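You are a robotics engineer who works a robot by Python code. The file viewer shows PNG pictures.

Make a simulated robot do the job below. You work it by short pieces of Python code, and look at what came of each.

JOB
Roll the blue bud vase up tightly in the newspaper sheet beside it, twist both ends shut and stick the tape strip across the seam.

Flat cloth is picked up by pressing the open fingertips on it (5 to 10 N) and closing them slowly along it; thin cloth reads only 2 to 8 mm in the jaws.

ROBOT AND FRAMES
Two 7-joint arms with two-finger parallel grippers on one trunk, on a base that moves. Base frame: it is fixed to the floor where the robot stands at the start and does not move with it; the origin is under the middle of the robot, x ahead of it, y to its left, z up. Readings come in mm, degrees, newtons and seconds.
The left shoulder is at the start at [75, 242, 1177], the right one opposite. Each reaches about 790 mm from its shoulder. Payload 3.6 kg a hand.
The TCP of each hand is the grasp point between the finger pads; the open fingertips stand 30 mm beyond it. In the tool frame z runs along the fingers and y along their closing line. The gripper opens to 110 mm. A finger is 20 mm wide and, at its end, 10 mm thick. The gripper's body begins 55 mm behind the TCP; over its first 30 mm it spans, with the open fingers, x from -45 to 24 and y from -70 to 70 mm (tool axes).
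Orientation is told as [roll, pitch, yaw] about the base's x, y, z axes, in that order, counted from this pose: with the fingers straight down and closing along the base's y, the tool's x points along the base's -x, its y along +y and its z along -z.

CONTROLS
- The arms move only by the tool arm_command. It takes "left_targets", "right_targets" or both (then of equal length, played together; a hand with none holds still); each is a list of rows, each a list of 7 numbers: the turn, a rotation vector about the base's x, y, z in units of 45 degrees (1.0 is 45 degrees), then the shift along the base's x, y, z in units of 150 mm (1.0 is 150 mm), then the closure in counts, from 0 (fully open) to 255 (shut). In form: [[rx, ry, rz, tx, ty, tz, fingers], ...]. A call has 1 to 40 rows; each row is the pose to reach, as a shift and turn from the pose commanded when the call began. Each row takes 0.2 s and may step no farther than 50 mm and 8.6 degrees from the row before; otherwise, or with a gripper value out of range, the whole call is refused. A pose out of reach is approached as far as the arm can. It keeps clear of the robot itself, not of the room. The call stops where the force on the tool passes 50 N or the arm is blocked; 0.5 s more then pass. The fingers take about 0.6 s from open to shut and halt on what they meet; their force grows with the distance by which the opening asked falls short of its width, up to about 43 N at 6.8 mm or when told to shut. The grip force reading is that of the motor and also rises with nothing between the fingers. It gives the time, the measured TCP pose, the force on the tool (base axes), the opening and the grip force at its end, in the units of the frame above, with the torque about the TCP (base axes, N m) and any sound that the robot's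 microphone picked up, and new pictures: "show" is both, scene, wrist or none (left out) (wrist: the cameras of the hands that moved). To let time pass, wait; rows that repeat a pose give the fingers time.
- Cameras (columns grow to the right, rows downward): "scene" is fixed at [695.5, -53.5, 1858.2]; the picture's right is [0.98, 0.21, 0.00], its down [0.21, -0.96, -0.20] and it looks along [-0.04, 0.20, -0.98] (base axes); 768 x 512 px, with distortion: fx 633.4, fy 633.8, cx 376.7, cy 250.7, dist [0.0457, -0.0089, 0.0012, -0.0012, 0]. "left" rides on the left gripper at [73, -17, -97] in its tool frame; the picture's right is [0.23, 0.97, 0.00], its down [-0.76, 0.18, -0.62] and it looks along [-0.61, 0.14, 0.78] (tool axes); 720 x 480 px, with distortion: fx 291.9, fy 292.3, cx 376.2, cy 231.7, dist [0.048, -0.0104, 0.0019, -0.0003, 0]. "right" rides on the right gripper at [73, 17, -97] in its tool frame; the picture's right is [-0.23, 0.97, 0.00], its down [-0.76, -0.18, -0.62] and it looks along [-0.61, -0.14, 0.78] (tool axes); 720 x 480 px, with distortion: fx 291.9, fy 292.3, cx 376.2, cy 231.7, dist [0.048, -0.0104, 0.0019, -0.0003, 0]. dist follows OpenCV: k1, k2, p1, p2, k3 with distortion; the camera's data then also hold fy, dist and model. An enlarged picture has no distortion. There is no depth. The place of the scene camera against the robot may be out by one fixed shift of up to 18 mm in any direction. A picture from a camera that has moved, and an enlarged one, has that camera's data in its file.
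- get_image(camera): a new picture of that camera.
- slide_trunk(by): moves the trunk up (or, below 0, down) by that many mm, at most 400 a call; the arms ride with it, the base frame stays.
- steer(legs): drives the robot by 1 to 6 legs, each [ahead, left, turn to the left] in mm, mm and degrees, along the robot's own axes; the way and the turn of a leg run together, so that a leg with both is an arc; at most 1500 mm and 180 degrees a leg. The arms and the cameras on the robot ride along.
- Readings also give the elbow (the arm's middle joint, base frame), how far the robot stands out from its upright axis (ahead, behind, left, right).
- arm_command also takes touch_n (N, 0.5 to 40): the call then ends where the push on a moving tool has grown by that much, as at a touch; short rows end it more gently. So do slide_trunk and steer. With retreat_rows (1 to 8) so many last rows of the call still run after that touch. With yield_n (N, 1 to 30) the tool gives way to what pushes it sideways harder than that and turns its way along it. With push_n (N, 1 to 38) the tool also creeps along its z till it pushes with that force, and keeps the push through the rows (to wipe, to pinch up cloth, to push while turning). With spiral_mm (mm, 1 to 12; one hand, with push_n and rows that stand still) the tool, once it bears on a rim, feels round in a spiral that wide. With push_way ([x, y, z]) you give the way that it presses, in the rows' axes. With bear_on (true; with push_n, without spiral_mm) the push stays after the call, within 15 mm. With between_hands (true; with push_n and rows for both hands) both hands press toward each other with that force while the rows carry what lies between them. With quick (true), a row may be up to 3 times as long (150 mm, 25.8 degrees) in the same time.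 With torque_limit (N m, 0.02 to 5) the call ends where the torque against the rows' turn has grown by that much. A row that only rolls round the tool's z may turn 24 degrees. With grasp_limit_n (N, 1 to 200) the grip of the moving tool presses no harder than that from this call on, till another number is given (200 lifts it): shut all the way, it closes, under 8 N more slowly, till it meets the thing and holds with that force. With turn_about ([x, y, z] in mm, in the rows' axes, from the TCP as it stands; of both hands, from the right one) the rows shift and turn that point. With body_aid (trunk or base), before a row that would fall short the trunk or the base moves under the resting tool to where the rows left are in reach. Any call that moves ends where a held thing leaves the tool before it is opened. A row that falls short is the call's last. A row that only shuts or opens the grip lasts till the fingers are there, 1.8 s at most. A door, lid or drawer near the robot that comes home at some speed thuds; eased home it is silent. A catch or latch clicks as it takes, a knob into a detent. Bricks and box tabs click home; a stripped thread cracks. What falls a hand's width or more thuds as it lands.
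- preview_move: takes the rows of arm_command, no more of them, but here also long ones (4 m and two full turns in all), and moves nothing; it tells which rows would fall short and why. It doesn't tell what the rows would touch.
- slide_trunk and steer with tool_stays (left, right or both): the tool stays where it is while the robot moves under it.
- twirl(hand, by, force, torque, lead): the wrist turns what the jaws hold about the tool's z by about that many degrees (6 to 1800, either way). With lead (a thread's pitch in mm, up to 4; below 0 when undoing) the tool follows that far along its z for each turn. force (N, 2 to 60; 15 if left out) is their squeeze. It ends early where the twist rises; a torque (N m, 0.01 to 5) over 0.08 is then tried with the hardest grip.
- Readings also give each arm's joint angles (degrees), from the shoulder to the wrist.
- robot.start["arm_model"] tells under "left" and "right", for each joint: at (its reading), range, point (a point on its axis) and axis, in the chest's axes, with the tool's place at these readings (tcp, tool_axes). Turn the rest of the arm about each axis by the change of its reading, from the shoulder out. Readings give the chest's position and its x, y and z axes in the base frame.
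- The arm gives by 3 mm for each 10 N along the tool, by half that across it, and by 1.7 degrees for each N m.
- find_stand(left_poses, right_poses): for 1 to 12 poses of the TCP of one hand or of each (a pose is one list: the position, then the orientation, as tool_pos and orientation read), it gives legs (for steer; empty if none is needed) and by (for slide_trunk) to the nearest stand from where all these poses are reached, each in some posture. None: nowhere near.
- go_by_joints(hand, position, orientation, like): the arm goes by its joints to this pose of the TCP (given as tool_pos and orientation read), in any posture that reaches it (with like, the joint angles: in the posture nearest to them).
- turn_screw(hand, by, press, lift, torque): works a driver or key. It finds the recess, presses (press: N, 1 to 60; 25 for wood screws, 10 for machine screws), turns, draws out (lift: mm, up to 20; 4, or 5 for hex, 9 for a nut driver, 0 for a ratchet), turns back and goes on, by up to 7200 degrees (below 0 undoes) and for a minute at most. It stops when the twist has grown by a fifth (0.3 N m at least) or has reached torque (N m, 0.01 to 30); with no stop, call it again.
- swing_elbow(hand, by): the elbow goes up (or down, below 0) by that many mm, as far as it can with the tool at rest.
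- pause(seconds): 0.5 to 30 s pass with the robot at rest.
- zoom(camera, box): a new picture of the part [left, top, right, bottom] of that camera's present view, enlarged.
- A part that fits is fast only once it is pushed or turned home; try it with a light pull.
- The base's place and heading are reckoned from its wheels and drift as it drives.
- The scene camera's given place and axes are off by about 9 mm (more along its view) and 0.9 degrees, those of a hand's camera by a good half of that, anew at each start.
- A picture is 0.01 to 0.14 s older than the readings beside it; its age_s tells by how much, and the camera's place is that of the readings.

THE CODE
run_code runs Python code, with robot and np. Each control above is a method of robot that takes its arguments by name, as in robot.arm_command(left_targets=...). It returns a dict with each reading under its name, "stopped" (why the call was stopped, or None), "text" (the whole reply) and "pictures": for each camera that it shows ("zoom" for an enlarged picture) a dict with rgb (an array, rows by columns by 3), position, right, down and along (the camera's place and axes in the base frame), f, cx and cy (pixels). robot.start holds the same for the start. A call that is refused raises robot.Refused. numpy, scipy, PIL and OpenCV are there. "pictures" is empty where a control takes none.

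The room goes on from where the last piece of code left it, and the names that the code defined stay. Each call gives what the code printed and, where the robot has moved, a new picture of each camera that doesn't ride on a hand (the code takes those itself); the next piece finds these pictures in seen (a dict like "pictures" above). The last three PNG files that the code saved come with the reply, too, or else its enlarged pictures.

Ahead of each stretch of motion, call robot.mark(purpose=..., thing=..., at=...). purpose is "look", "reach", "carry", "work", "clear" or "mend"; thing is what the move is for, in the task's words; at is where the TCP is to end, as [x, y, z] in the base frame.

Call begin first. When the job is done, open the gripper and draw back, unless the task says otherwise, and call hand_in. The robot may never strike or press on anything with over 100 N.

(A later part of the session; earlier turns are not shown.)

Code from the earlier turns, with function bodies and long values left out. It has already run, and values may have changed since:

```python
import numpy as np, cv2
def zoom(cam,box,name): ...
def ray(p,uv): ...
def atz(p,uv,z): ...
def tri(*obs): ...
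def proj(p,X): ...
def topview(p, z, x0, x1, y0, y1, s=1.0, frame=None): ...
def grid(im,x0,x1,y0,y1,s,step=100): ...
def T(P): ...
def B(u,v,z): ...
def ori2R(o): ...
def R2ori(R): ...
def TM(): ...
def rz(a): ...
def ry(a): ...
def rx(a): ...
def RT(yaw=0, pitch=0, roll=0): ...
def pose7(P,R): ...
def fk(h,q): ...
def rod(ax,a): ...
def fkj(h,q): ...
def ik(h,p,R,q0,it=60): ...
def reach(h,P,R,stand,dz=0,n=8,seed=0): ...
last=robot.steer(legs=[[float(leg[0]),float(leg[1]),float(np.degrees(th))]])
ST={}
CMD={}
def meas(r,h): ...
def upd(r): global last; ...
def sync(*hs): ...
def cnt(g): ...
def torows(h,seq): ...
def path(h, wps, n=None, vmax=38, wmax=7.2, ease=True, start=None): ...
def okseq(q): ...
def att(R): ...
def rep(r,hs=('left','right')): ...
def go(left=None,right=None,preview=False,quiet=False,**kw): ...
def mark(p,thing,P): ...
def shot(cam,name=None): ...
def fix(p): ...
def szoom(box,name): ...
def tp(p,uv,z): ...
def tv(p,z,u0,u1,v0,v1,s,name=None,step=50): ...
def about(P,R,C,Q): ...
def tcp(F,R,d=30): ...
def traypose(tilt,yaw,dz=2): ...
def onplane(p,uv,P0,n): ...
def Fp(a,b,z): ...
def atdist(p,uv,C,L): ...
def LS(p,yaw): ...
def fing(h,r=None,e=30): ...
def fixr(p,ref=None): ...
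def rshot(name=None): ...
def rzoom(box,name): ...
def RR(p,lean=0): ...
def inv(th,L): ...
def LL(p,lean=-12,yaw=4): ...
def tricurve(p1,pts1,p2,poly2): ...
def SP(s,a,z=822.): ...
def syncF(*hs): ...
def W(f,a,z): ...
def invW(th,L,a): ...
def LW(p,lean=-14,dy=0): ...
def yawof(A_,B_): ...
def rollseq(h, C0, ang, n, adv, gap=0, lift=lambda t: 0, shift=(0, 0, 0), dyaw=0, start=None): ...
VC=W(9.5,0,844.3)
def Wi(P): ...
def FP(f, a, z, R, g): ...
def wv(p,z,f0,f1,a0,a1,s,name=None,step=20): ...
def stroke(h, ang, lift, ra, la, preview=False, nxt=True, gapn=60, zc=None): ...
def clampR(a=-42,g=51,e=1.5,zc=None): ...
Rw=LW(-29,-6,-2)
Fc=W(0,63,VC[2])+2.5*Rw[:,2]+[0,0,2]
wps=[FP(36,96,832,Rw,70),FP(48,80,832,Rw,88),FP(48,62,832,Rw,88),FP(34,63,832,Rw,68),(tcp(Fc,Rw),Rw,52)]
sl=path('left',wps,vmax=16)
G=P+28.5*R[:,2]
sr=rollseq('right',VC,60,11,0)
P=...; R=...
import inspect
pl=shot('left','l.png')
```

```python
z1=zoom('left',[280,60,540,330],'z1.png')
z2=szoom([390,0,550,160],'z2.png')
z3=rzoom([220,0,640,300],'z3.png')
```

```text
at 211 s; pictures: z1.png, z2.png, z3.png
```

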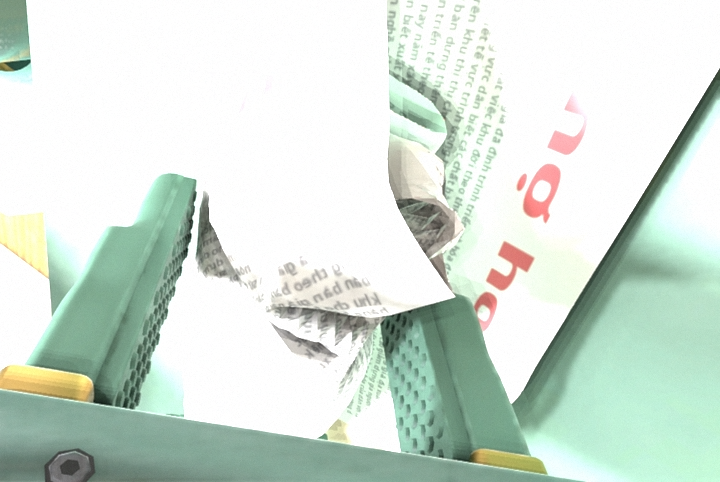

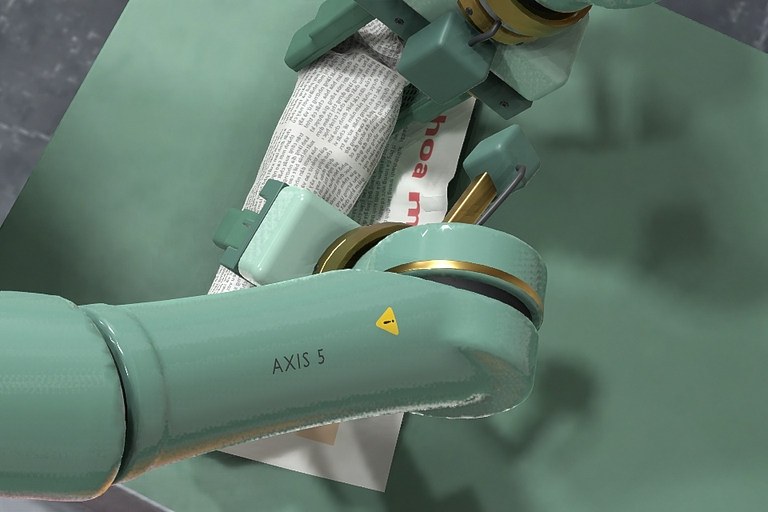

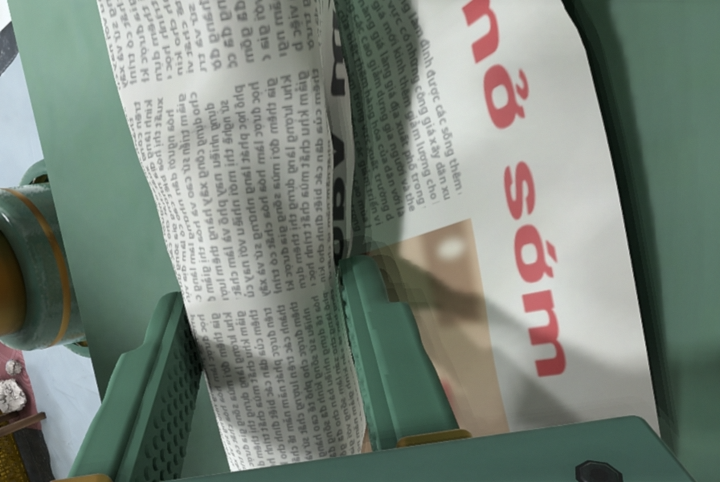

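```python
print('cam',Wi(T(pl['position'])))
for uv in [(325,172),(322,205),(350,222),(385,235),(420,238),(458,228),(440,195),(425,150),(466,188),(455,150),(455,130),(395,300),(310,290),(500,285),(677,2)]:
    print(uv,[tuple(Wi(tp(pl,uv,z))[:2]) for z in (822,845,868)])
print({k:Wi(T(v)) for k,v in fing('left').items() if k[2]==0})
```

```text
cam [ 44.8 144.7 957.4]
(325, 172) [(np.float64(-48.7), np.float64(38.4)), (np.float64(-32.8), np.float64(56.4)), (np.float64(-17.0), np.float64(74.5))]
(322, 205) [(np.float64(-48.8), np.float64(10.8)), (np.float64(-32.9), np.float64(33.6)), (np.float64(-17.0), np.float64(56.3))]
(350, 222) [(np.float64(-24.4), np.float64(9.6)), (np.float64(-12.7), np.float64(32.5)), (np.float64(-1.0), np.float64(55.5))]
(385, 235) [(np.float64(2.6), np.float64(14.9)), (np.float64(9.8), np.float64(37.0)), (np.float64(16.9), np.float64(59.0))]
(420, 238) [(np.float64(24.6), np.float64(27.1)), (np.float64(28.0), np.float64(47.1)), (np.float64(31.4), np.float64(67.0))]
(458, 228) [(np.float64(41.6), np.float64(46.5)), (np.float64(42.1), np.float64(63.2)), (np.float64(42.6), np.float64(79.9))]
(440, 195) [(np.float64(25.4), np.float64(60.4)), (np.float64(28.7), np.float64(74.7)), (np.float64(32.0), np.float64(89.0))]
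(425, 150) [(np.float64(9.6), np.float64(79.9)), (np.float64(15.6), np.float64(90.9)), (np.float64(21.5), np.float64(101.9))]
(466, 188) [(np.float64(35.8), np.float64(70.5)), (np.float64(37.4), np.float64(83.1)), (np.float64(38.9), np.float64(95.7))]
(455, 150) [(np.float64(23.4), np.float64(86.0)), (np.float64(27.1), np.float64(96.0)), (np.float64(30.7), np.float64(105.9))]
(455, 130) [(np.float64(19.8), np.float64(94.4)), (np.float64(24.1), np.float64(103.0)), (np.float64(28.3), np.float64(111.5))]
(395, 300) [(np.float64(25.4), np.float64(-39.9)), (np.float64(28.7), np.float64(-8.5)), (np.float64(32.0), np.float64(22.8))]
(310, 290) [(np.float64(-53.3), np.float64(-97.1)), (np.float64(-36.6), np.float64(-56.0)), (np.float64(-20.0), np.float64(-14.9))]
(500, 285) [(np.float64(76.5), np.float64(24.4)), (np.float64(71.2), np.float64(44.8)), (np.float64(65.7), np.float64(65.2))]
(677, 2) [(np.float64(64.6), np.float64(149.7)), (np.float64(61.3), np.float64(148.8)), (np.float64(57.8), np.float64(148.0))]
{(-1, -1, 0): array([-22.8,  53. , 857.4]), (-1, 1, 0): array([-23.1,  72.9, 855.7]), (1, -1, 0): array([ 22.5,  51.5, 832.1]), (1, 1, 0): array([ 22.2,  71.4, 830.4])}
at 211 s; pictures: none, as the robot has not moved
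```

```python
P,R=CMD['left'];z=R[:,2]
print(Wi(P+30*z))
sl=[(P+1.5*z,R,45),(P+4*z,R,36),(P+4.5*z,R,0)]
mark('work','blue bud vase',P+4.5*z)
r=go(left=sl)
rep(last,('right',))
pl=shot('left','l.png');pr=rshot('r.png');z2=szoom([390,0,550,160],'z2.png')
```

```text
[ -1.2  62.8 845.6]
t 212.3 stopped: None
left [147.8 731.7 868.2] z[-0.47 -0.14 -0.87] y[ 0.87  0.08 -0.49] F [ 0.8 -1.   1.6] M [-0.06  0.08  0.04] gap 44.6 gf 10.7 q [88, 24, -101, 75, 144, -102, -5]
  > left joints allow a turn about the tool's z of: [210.0, -190.0]
t 212.3 stopped: None
right [160.7 615.1 863.4] z[-0.51  0.34 -0.79] y[ 0.86  0.11 -0.5 ] F [-0.2  1.2  0.1] M [ 0.01 -0.04 -0.02] gap 44.4 gf 11.2 q [92, 8, -115, 59, -67, 86, -79]
  > left joints allow a turn about the tool's z of: [210.0, -190.0]
at 212 s; pictures: scene, l.png, r.png, z2.png
```

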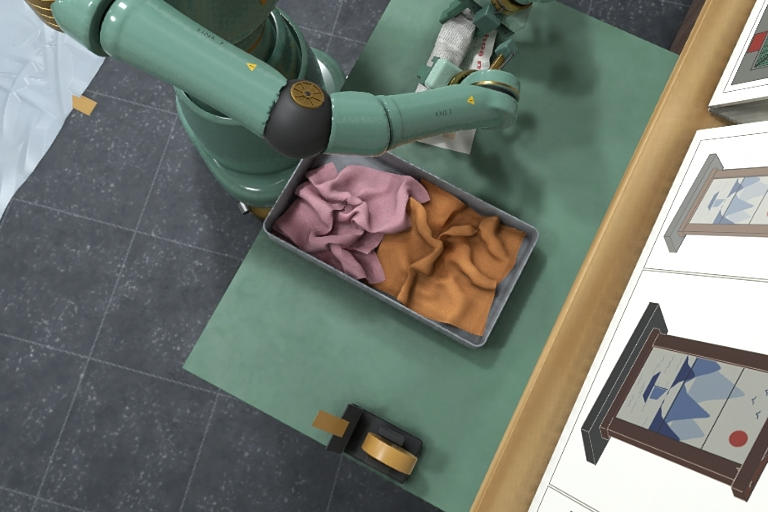

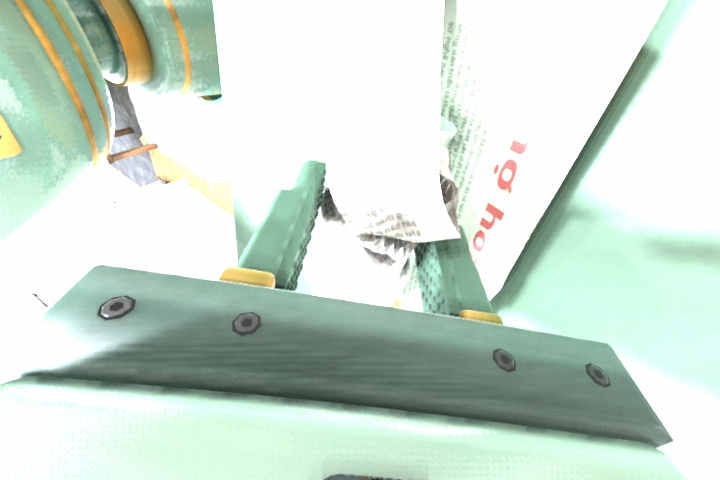

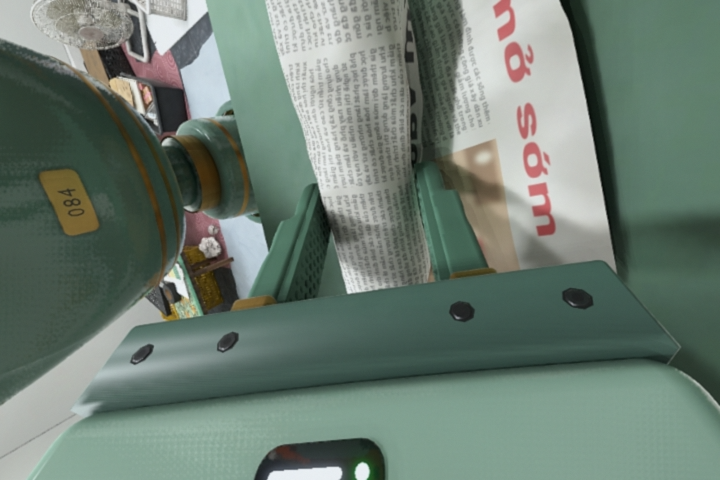

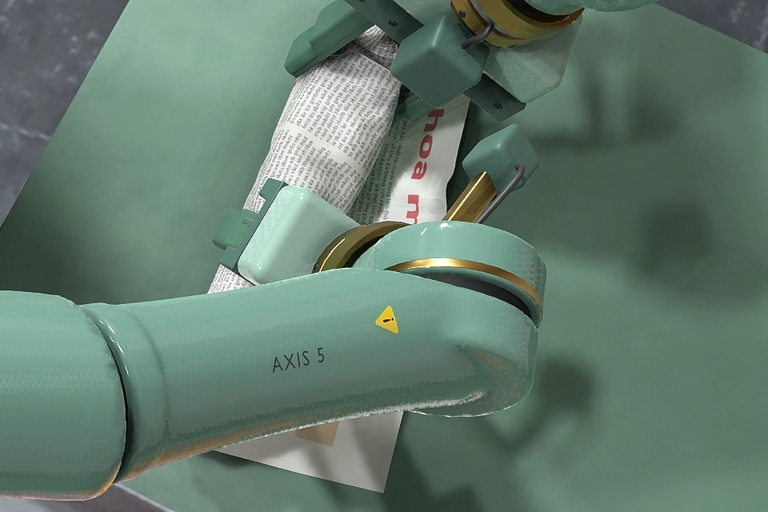

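```python
def swingR(ra=-42,gapn=60):
    o='right';sync(o);P,R=CMD[o];g0=last[o+'_finger_gap']
    s0=[(P+[0,0,1],R,g0+4),(P-4*R[:,2]+[0,0,1],R,g0+10),(P-16*R[:,2],R,g0+14)]
    Rr=RR(30,24)
    return s0+path(o,[(tcp(W(12,ra-12,888),RR(-12,28)),RR(-12,28),gapn+2),(tcp(W(-12,ra-12,888),RR(14,27)),RR(14,27),gapn+2),FP(4,ra-3,884,Rr,gapn+2)],start=s0[-1],n=11)
print('centre by right',Wi(ST['right'][0]+28.5*ST['right'][1][:,2]),'by left',Wi(ST['left'][0]+27*ST['left'][1][:,2]))
sr=swingR()
mark('reach','blue bud vase',sr[-1][0])
if 'every row' in go(right=sr,preview=True)['text']: r=go(right=sr)
rep(last,('left',))
pl=shot('left','l.png');pr=rshot('r.png');z2=szoom([390,0,550,160],'z2.png')
```

```text
centre by right [ -2.7 -41.4 840.8] by left [ -1.3  62.4 844.7]
preview: every row is in reach
t 215.8 stopped: None
right [115.  603.7 892.6] z[ 0.4   0.46 -0.79] y[0.86 0.11 0.5 ] F [-0.3 -0.2  0.5] M [-0.01  0.04 -0.01] gap 61.1 gf 0.0 q [103, 26, -123, 123, -161, 52, 10]
  > right joints allow a turn about the tool's z of: [200.0, -190.0]
t 215.8 stopped: None
left [147.6 731.8 867.9] z[-0.47 -0.14 -0.87] y[ 0.87  0.08 -0.48] F [-0.5 -0.   0.9] M [-0.   -0.02  0.01] gap 44.2 gf 9.8 q [88, 24, -101, 75, 144, -102, -4]
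  > right joints allow a turn about the tool's z of: [200.0, -190.0]
at 216 s; pictures: scene, l.png, r.png, z2.png
```

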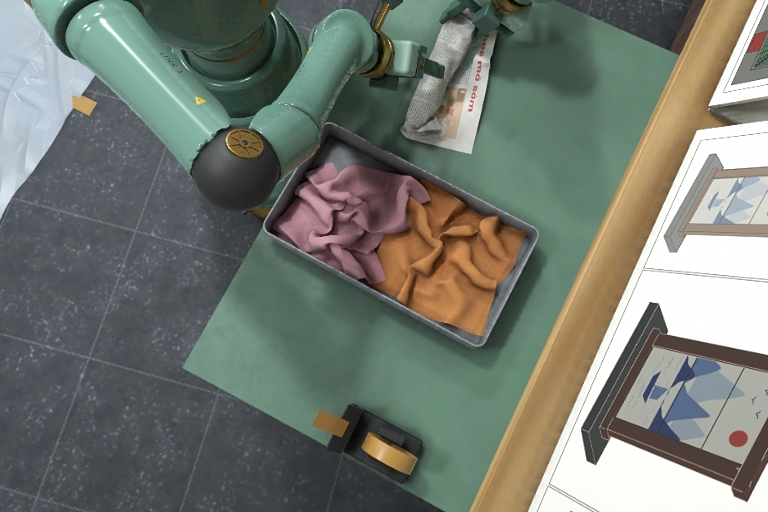

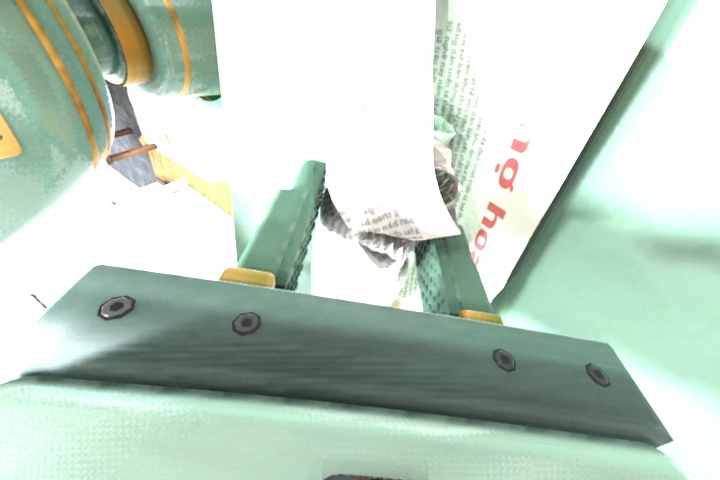

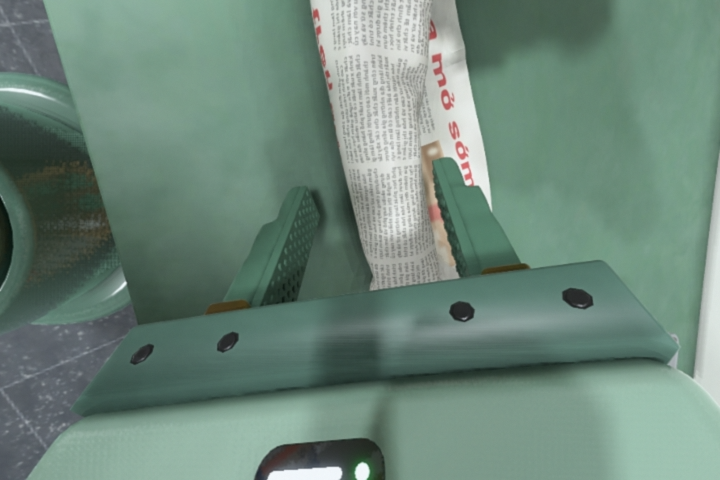

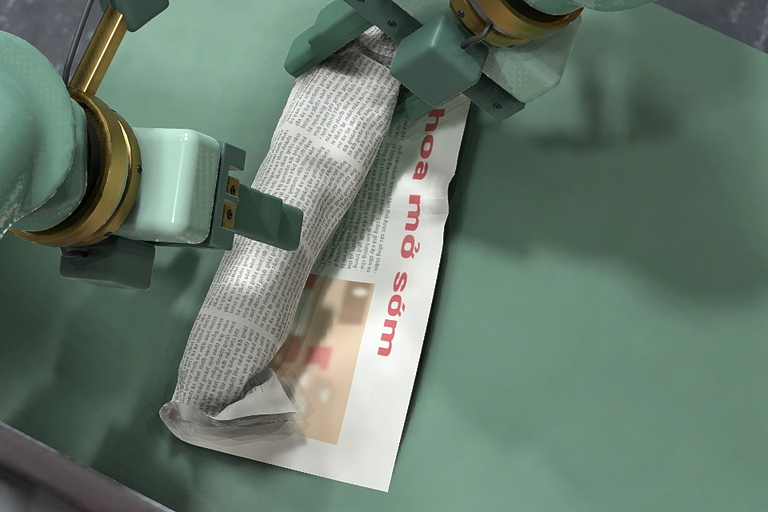

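```python
z2=szoom([390,0,550,160],'z2.png')
wv(z2,845,-60,110,-170,150,3,'w1.png')
z3=szoom([395,95,465,160],'z3.png')
pr=rshot();wv(pr,845,-60,110,-130,60,3,'w2.png');
```

```text
at 216 s; pictures: w1.png, z3.png, w2.png
```

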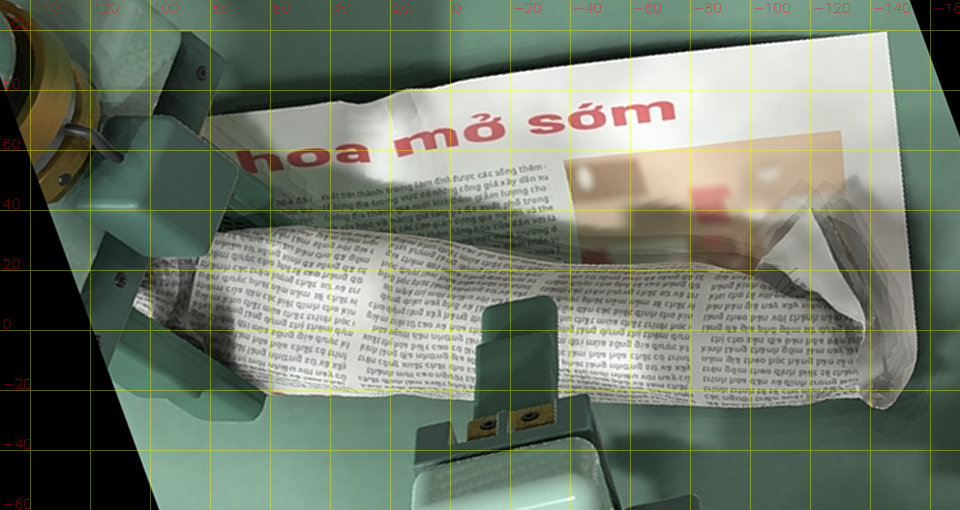

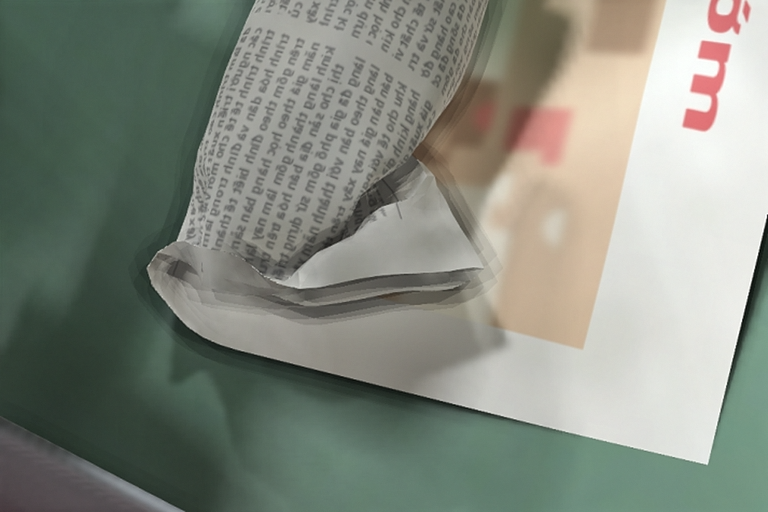

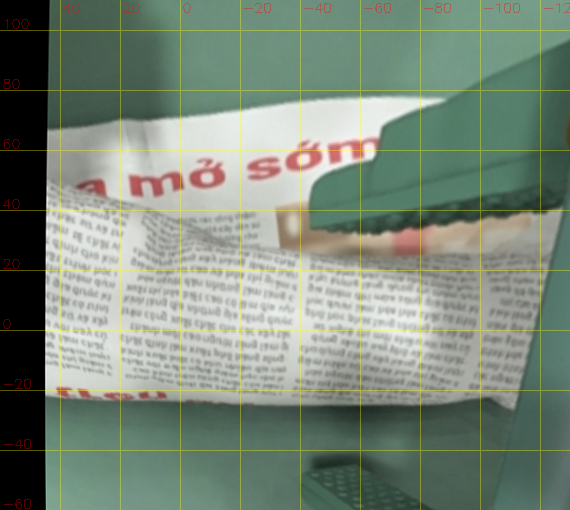

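```python
VC=W(-1.5,0,844.2)
r=clampR()
rep(last,('left',))
pr=rshot('r.png')
```

```text
preview: every row is in reach
t 218.1 stopped: None
right [137.  610.2 867.3] z[ 0.4   0.46 -0.79] y[0.86 0.1  0.5 ] F [-0.5 -0.6  1.2] M [ 0.02  0.01 -0.08] gap 44.9 gf 10.9 q [99, 24, -123, 116, -161, 48, 8]
  > right joints allow a turn about the tool's z of: [210.0, -190.0]
t 218.1 stopped: None
left [147.5 731.7 867.8] z[-0.47 -0.14 -0.87] y[ 0.87  0.08 -0.48] F [0.  0.6 1.2] M [ 0.04 -0.02  0.04] gap 44.2 gf 10.3 q [88, 24, -101, 75, 144, -102, -4]
  > right joints allow a turn about the tool's z of: [210.0, -190.0]
at 218 s; pictures: scene, r.png
```

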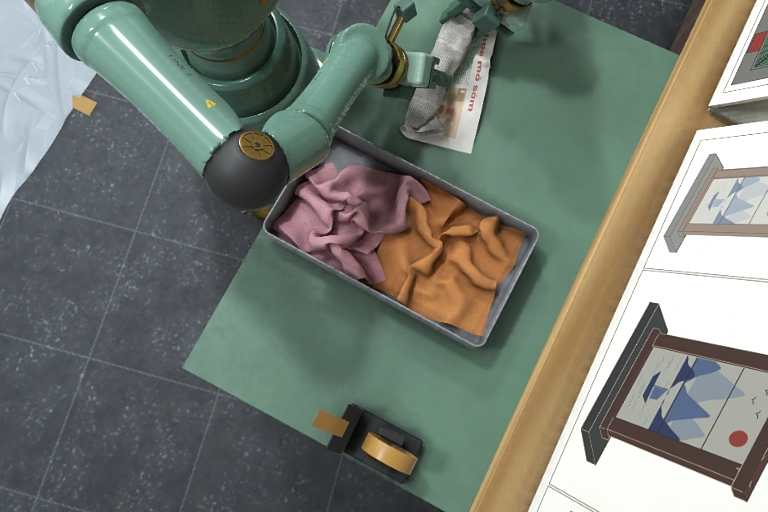

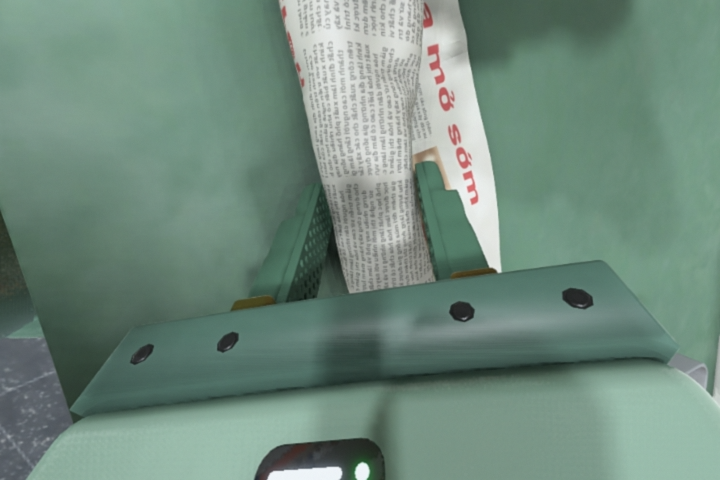

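```python
r=stroke('right',60,lambda t:0.5*np.sin(np.pi*t),-42,21,gapn=64)
pl=shot('left','l.png');pr=rshot('r.png');z2=szoom([390,0,550,160],'z2.png')
```

```text
preview: every row is in reach
t 221.7 stopped: None
left [ 99.5 690.5 893.5] z[ 0.51 -0.13 -0.85] y[0.86 0.1  0.5 ] F [ 0.5  0.4 -0.4] M [-0.01  0.04  0.02] gap 68.4 gf 0.1 q [90, 30, -109, 129, 64, -92, 51]
right [160.8 614.3 866. ] z[-0.5   0.36 -0.79] y[ 0.86  0.1  -0.5 ] F [ 0.8 -0.1  2.4] M [ 0.02 -0.06 -0.03] gap 44.4 gf 10.0 q [93, 8, -116, 60, -65, 84, -78]
  > left joints allow a turn about the tool's z of: [250.0, -180.0]
  > right joints allow a turn about the tool's z of: [260.0, -90.0]
at 222 s; pictures: scene, l.png, r.png, z2.png
```

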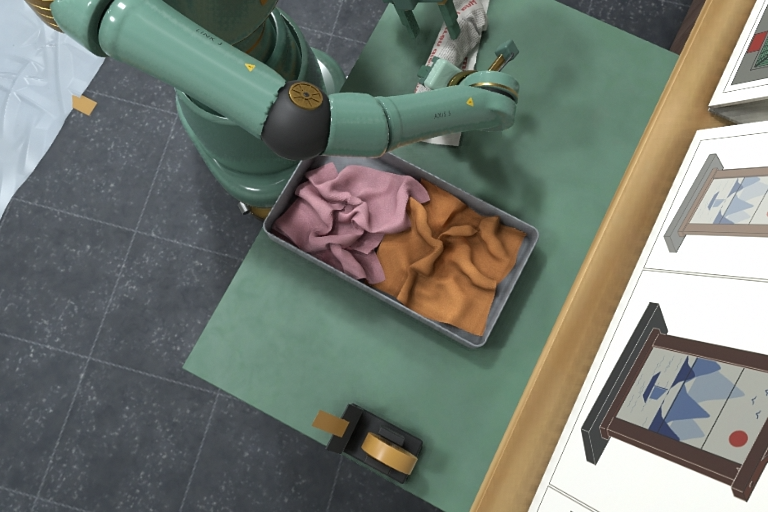

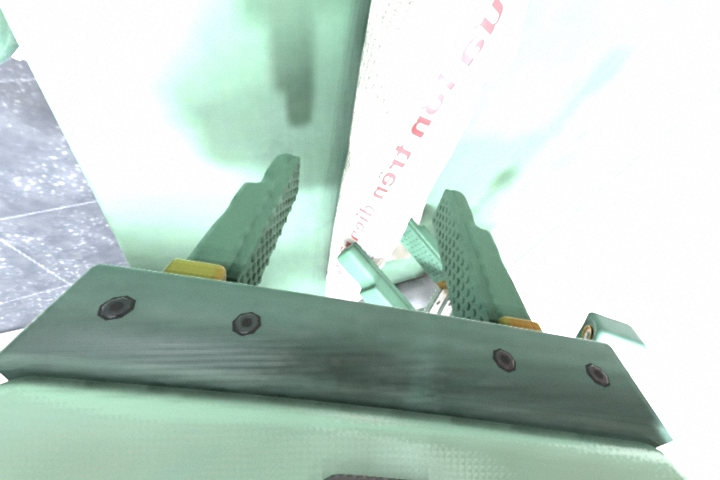

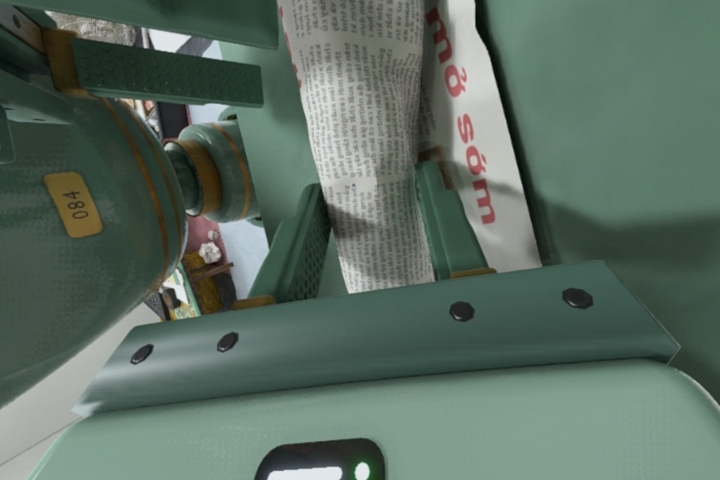

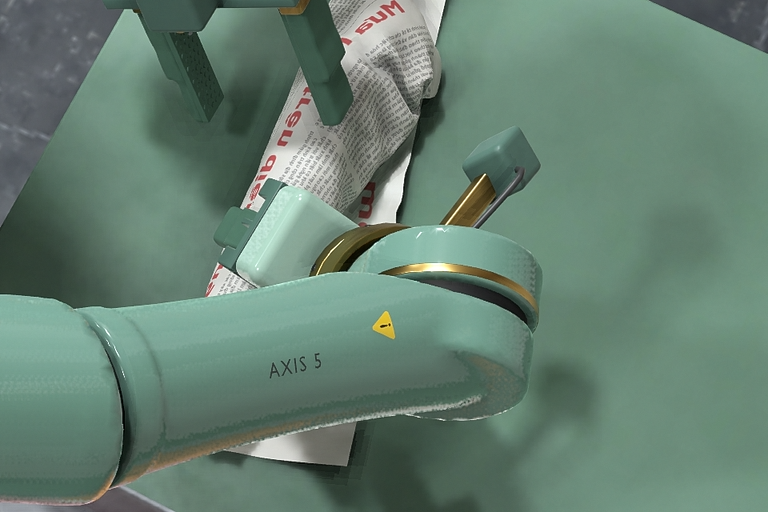

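```python
z4=szoom([420,0,510,90],'z4.png')
wv(z4,845,-60,90,-40,150,4,'w1.png')
z5=rzoom([250,0,520,200],'z5.png');
```

```text
at 222 s; pictures: z4.png, w1.png, z5.png
```

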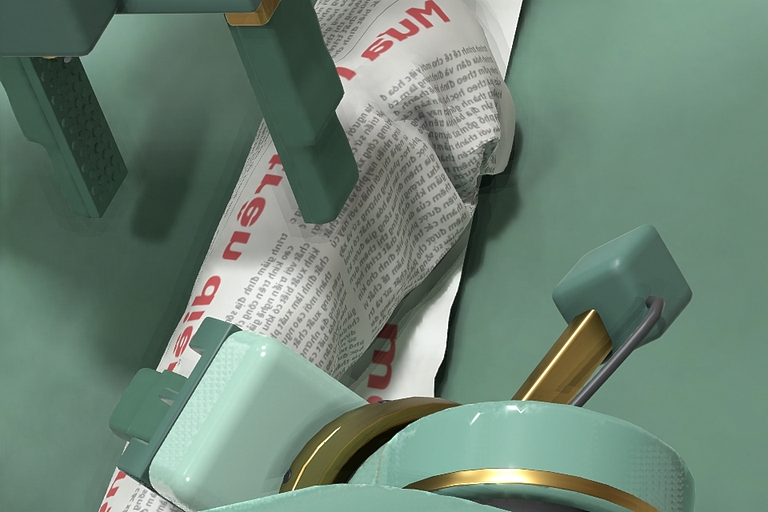

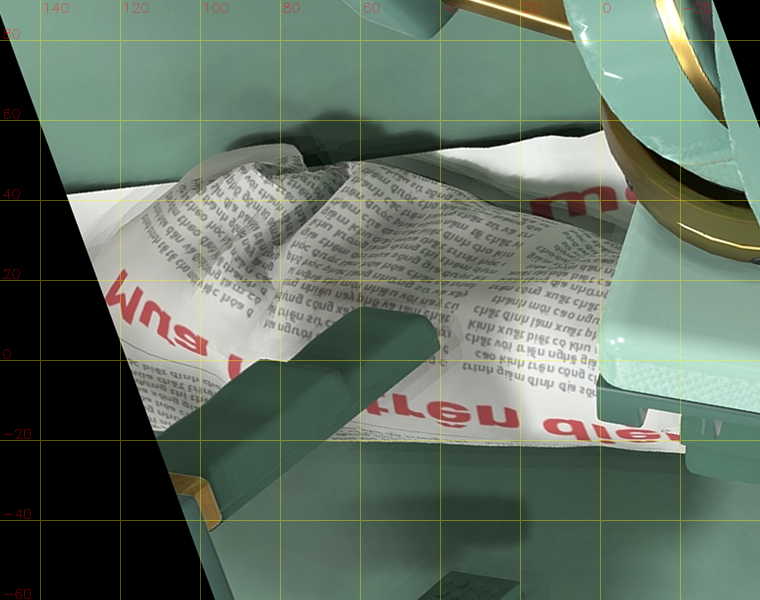

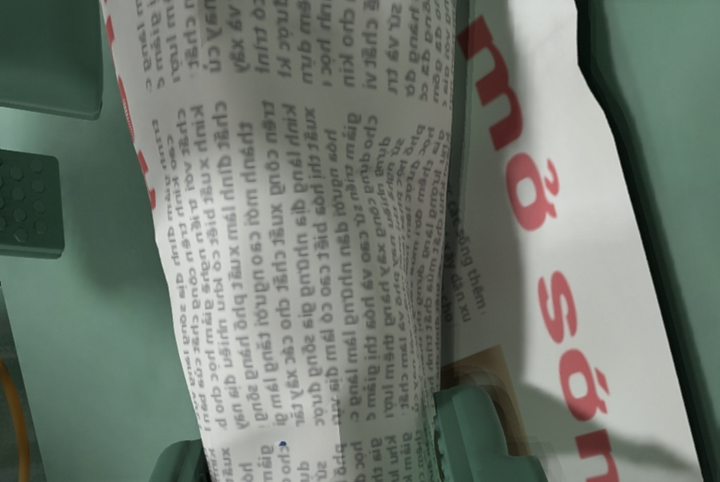

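```python
def LP(f,a,z,p,g,lean=-11): R=LW(p,lean);return (tcp(W(f,a,z),R),R,g)
sl=path('left',[LP(-2,45,890,18,80),LP(16,67,878,4,86),LP(16.5,68,840,0,86)])
mark('mend','newspaper sheet',sl[-1][0])
if 'every row' in go(left=sl,preview=True)['text']: r=go(left=sl)
pl=shot('left','l.png');z4=szoom([420,0,510,90],'z4.png');z1=zoom('left',[280,20,580,320],'z1.png')
```

```text
preview: every row is in reach
t 223.4 stopped: None
left [149.2 741.2 869.5] z[ 0.02 -0.19 -0.98] y[ 0.99  0.12 -0.  ] F [ 0.3 -0.8 -0.1] M [-0.02  0.03 -0.02] gap 85.6 gf 0.0 q [91, 37, -103, 104, 104, -75, 5]
  > left joints allow a turn about the tool's z of: [180.0, -170.0]
at 223 s; pictures: scene, l.png, z4.png, z1.png
```

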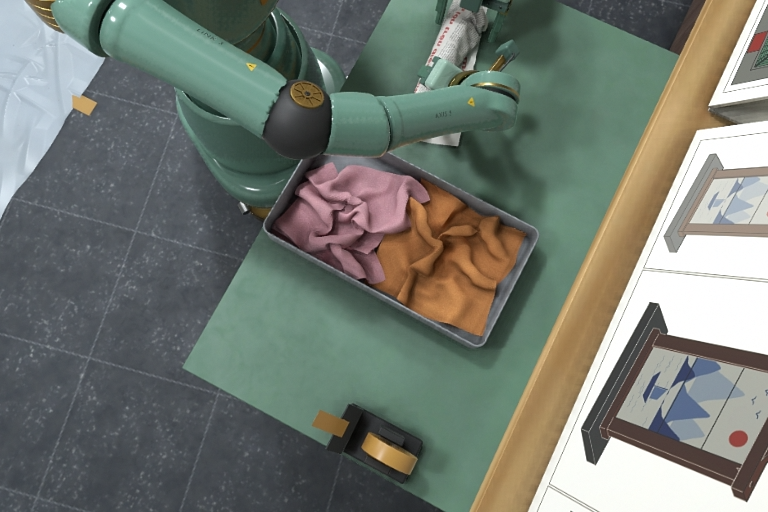

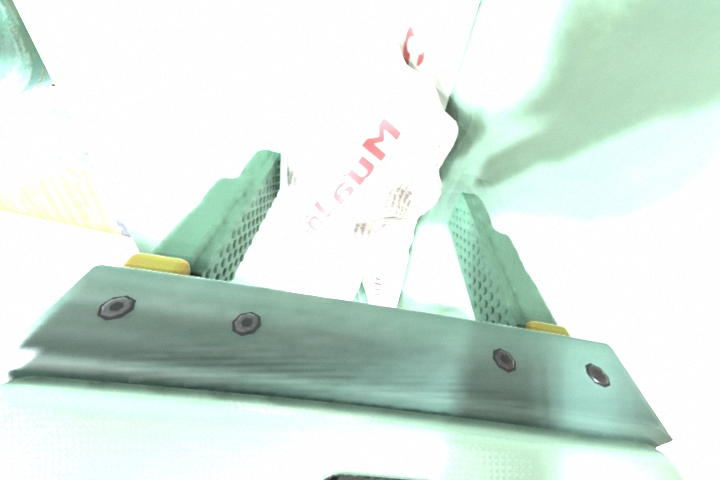

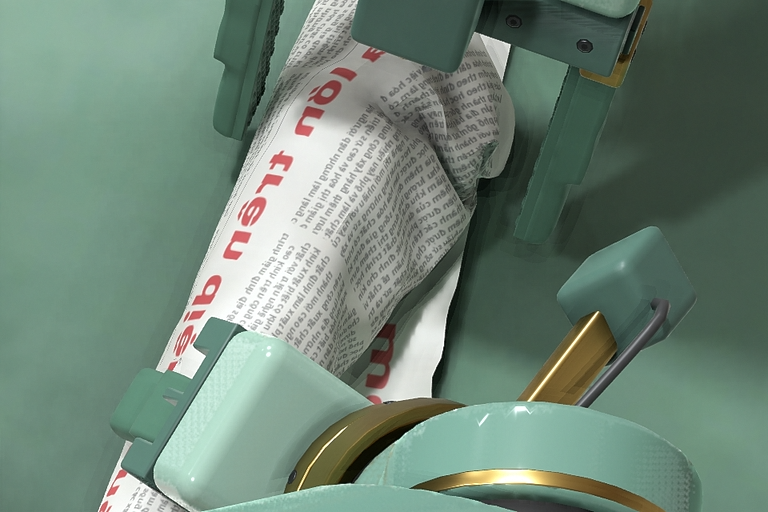

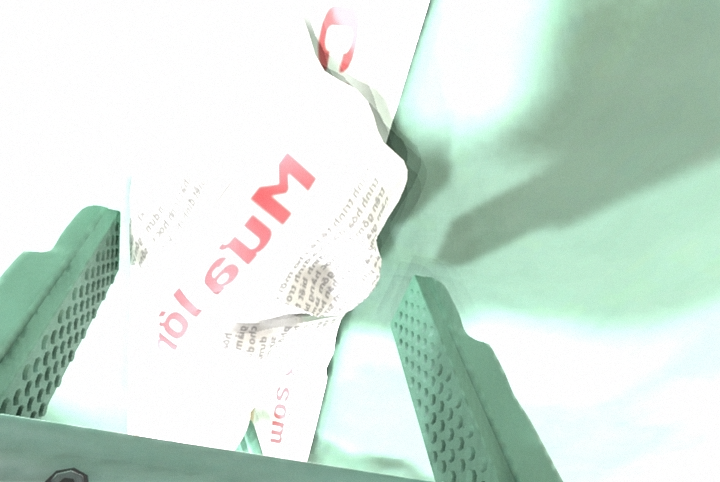

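```python
for a,b in [((408,170),(513,120)),((408,170),(503,90)),((380,270),(498,150)),((345,315),(470,205)),((300,175),(440,15))]:
    x=tri((z1,a),(z4,b));print(x if not isinstance(x,np.ndarray) else Wi(T(x)))
for uv in [(408,170),(380,270),(345,315),(430,0),(390,140),(325,380),(310,460)]:
    print(uv,[Wi(tp(z1,uv,z))[:2].tolist() for z in (822,835,850)])
```

```text
(array([763. , 604.2, 828.2]), [3.6, 3.6])
(array([759. , 608.6, 836.6]), [2.2, 2.2])
(array([759.2, 582.4, 845.6]), [3.7, 3.7])
(array([753.7, 562.8, 845.7]), [4.3, 4.3])
(array([732.7, 616. , 857.6]), [4.3, 4.3])
(408, 170) [[46.4, 99.1], [41.5, 105.6], [36.0, 113.0]]
(380, 270) [[53.2, 61.8], [47.7, 72.0], [41.3, 83.8]]
(345, 315) [[49.0, 37.0], [43.9, 49.7], [38.0, 64.5]]
(430, 0) [[33.6, 138.4], [29.9, 140.8], [26.0, 143.7]]
(390, 140) [[37.9, 106.2], [33.9, 111.9], [29.3, 118.5]]
(325, 380) [[54.4, -6.0], [48.8, 11.1], [42.2, 30.8]]
(310, 460) [[69.8, -84.0], [62.6, -59.0], [54.3, -30.2]]
at 223 s; pictures: none, as the robot has not moved
```

```python
def LG(ff,fr,a,z,p=0,lean=-11): return LP((ff+fr)/2,a,z,p,ff-fr,lean)
sl=path('left',[LG(55,-26,69,832),LG(44,-25,69,829.5),LG(34,-24.5,68,828),LG(26,-24,67,827.5)],n=7)
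sl+=[(sl[-1][0],sl[-1][1],0)]
mark('mend','newspaper sheet',sl[-1][0])
if 'every row' in go(left=sl,preview=True)['text']: r=go(left=sl)
rep(last,('right',))
pl=shot('left','l.png');z4=szoom([420,0,510,90],'z4.png');pr=rshot('r.png')
```

```text
preview: every row is in reach
t 227.1 stopped: None
left [135.  736.1 858.5] z[ 0.02 -0.19 -0.98] y[0.99 0.13 0.  ] F [-0.1  0.6  0.8] M [-0.04  0.08  0.06] gap 44.0 gf 11.9 q [90, 37, -104, 107, 100, -74, 8]
  > left joints allow a turn about the tool's z of: [180.0, -180.0]
t 227.1 stopped: None
right [160.7 614.5 865.6] z[-0.5   0.35 -0.79] y[ 0.86  0.1  -0.5 ] F [-0.5 -0.6  1.7] M [ 0.05 -0.03  0.07] gap 44.4 gf 9.6 q [93, 8, -116, 60, -65, 85, -79]
  > left joints allow a turn about the tool's z of: [180.0, -180.0]
at 227 s; pictures: scene, l.png, z4.png, r.png
```

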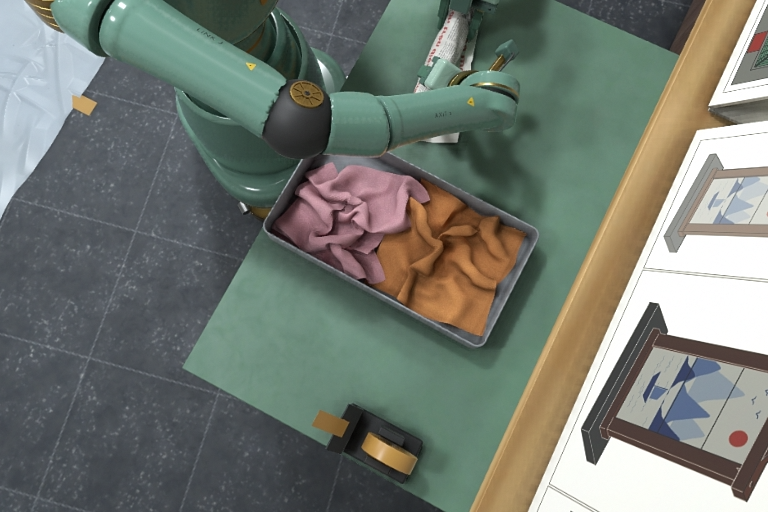

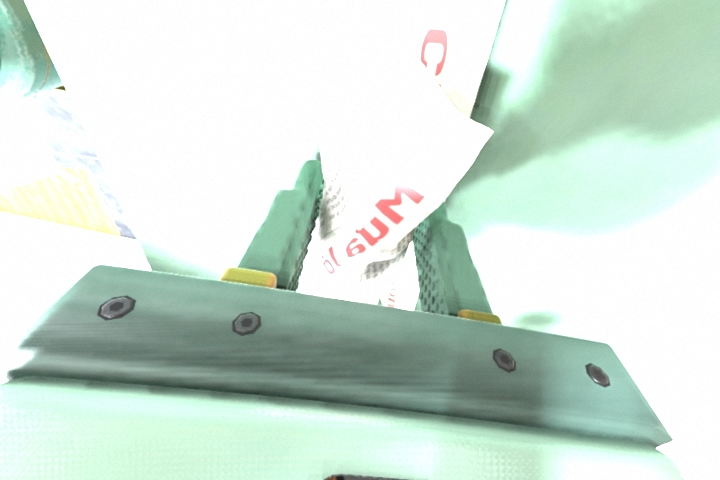

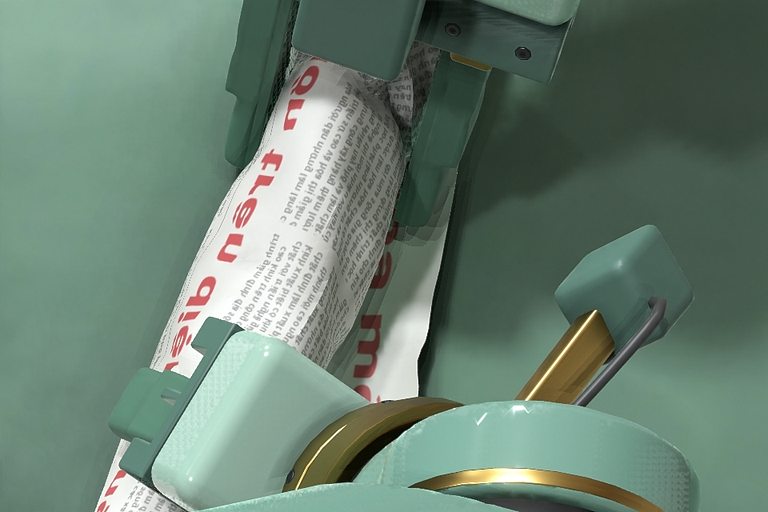

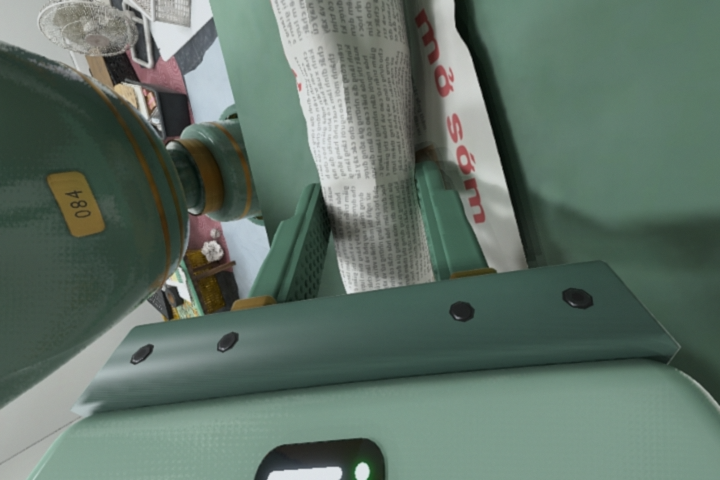

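```python
wv(z4,845,-60,90,-40,150,4,'w1.png')
z1=zoom('left',[280,0,600,320],'z1.png')
for uv in [(493,130),(470,120),(440,205),(415,230),(507,0),(472,117)]:
    print(uv,[Wi(tp(pl,uv,z))[:2].tolist() for z in (822,845,868)])
z5=rzoom([250,0,520,200],'z5.png');
```

```text
(493, 130) [[42.3, 105.1], [30.7, 115.9], [19.2, 126.8]]
(470, 120) [[30.8, 106.8], [21.5, 117.4], [12.2, 127.9]]
(440, 205) [[38.0, 57.8], [27.3, 78.0], [16.5, 98.1]]
(415, 230) [[31.7, 34.2], [22.2, 59.1], [12.8, 83.9]]
(507, 0) [[23.4, 145.3], [15.6, 148.2], [7.8, 151.3]]
(472, 117) [[31.0, 108.2], [21.7, 118.5], [12.3, 128.8]]
at 227 s; pictures: w1.png, z1.png, z5.png
```

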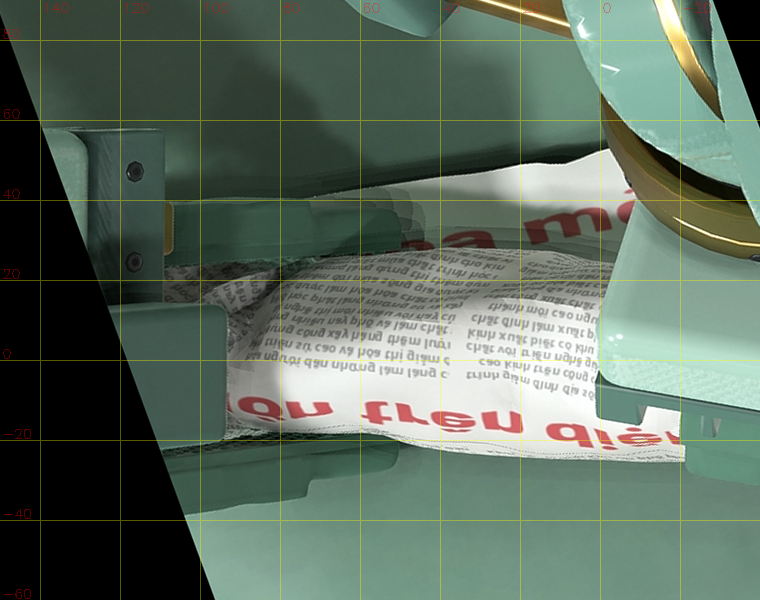

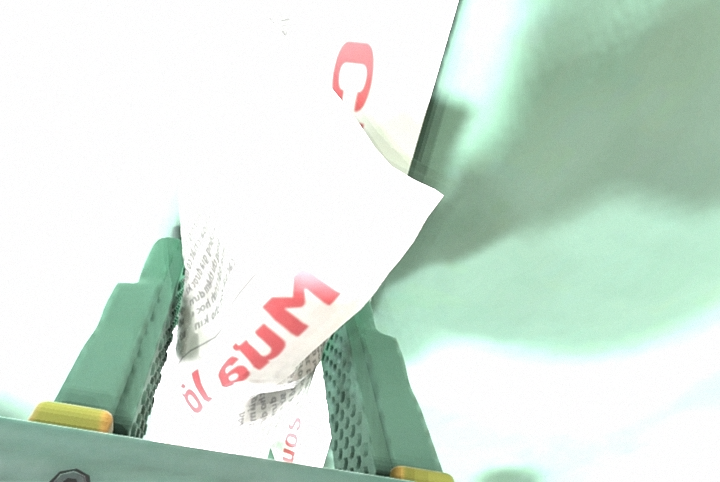

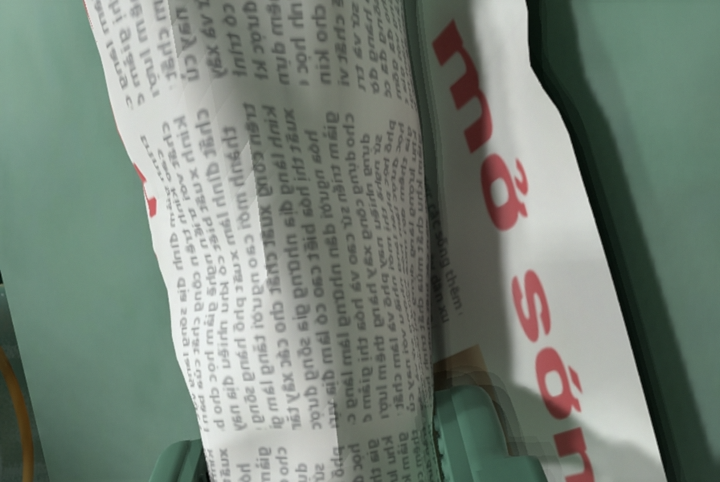

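```python
sr=swingR()
mark('reach','blue bud vase',sr[-1][0])
if 'every row' in go(right=sr,preview=True)['text']: r=go(right=sr)
rep(last,('left',))
pr=rshot('r.png');z2=szoom([390,0,550,160],'z2.png');wv(z2,845,-60,110,-170,150,3,'w1.png');
```

```text
preview: every row is in reach
t 230.3 stopped: None
right [116.7 603.1 892.6] z[ 0.41  0.46 -0.79] y[0.86 0.11 0.51] F [ 0.3 -0.7  0.9] M [-0.01  0.02  0.01] gap 61.9 gf 0.0 q [103, 26, -123, 123, -162, 53, 10]
  > right joints allow a turn about the tool's z of: [200.0, -190.0]
t 230.3 stopped: None
left [134.9 736.2 858.5] z[ 0.03 -0.19 -0.98] y[0.99 0.12 0.  ] F [-0.4  0.5  0. ] M [-0.06 -0.02  0.04] gap 44.0 gf 11.7 q [90, 37, -105, 107, 100, -73, 8]
  > right joints allow a turn about the tool's z of: [200.0, -190.0]
at 230 s; pictures: scene, r.png, z2.png, w1.png
```

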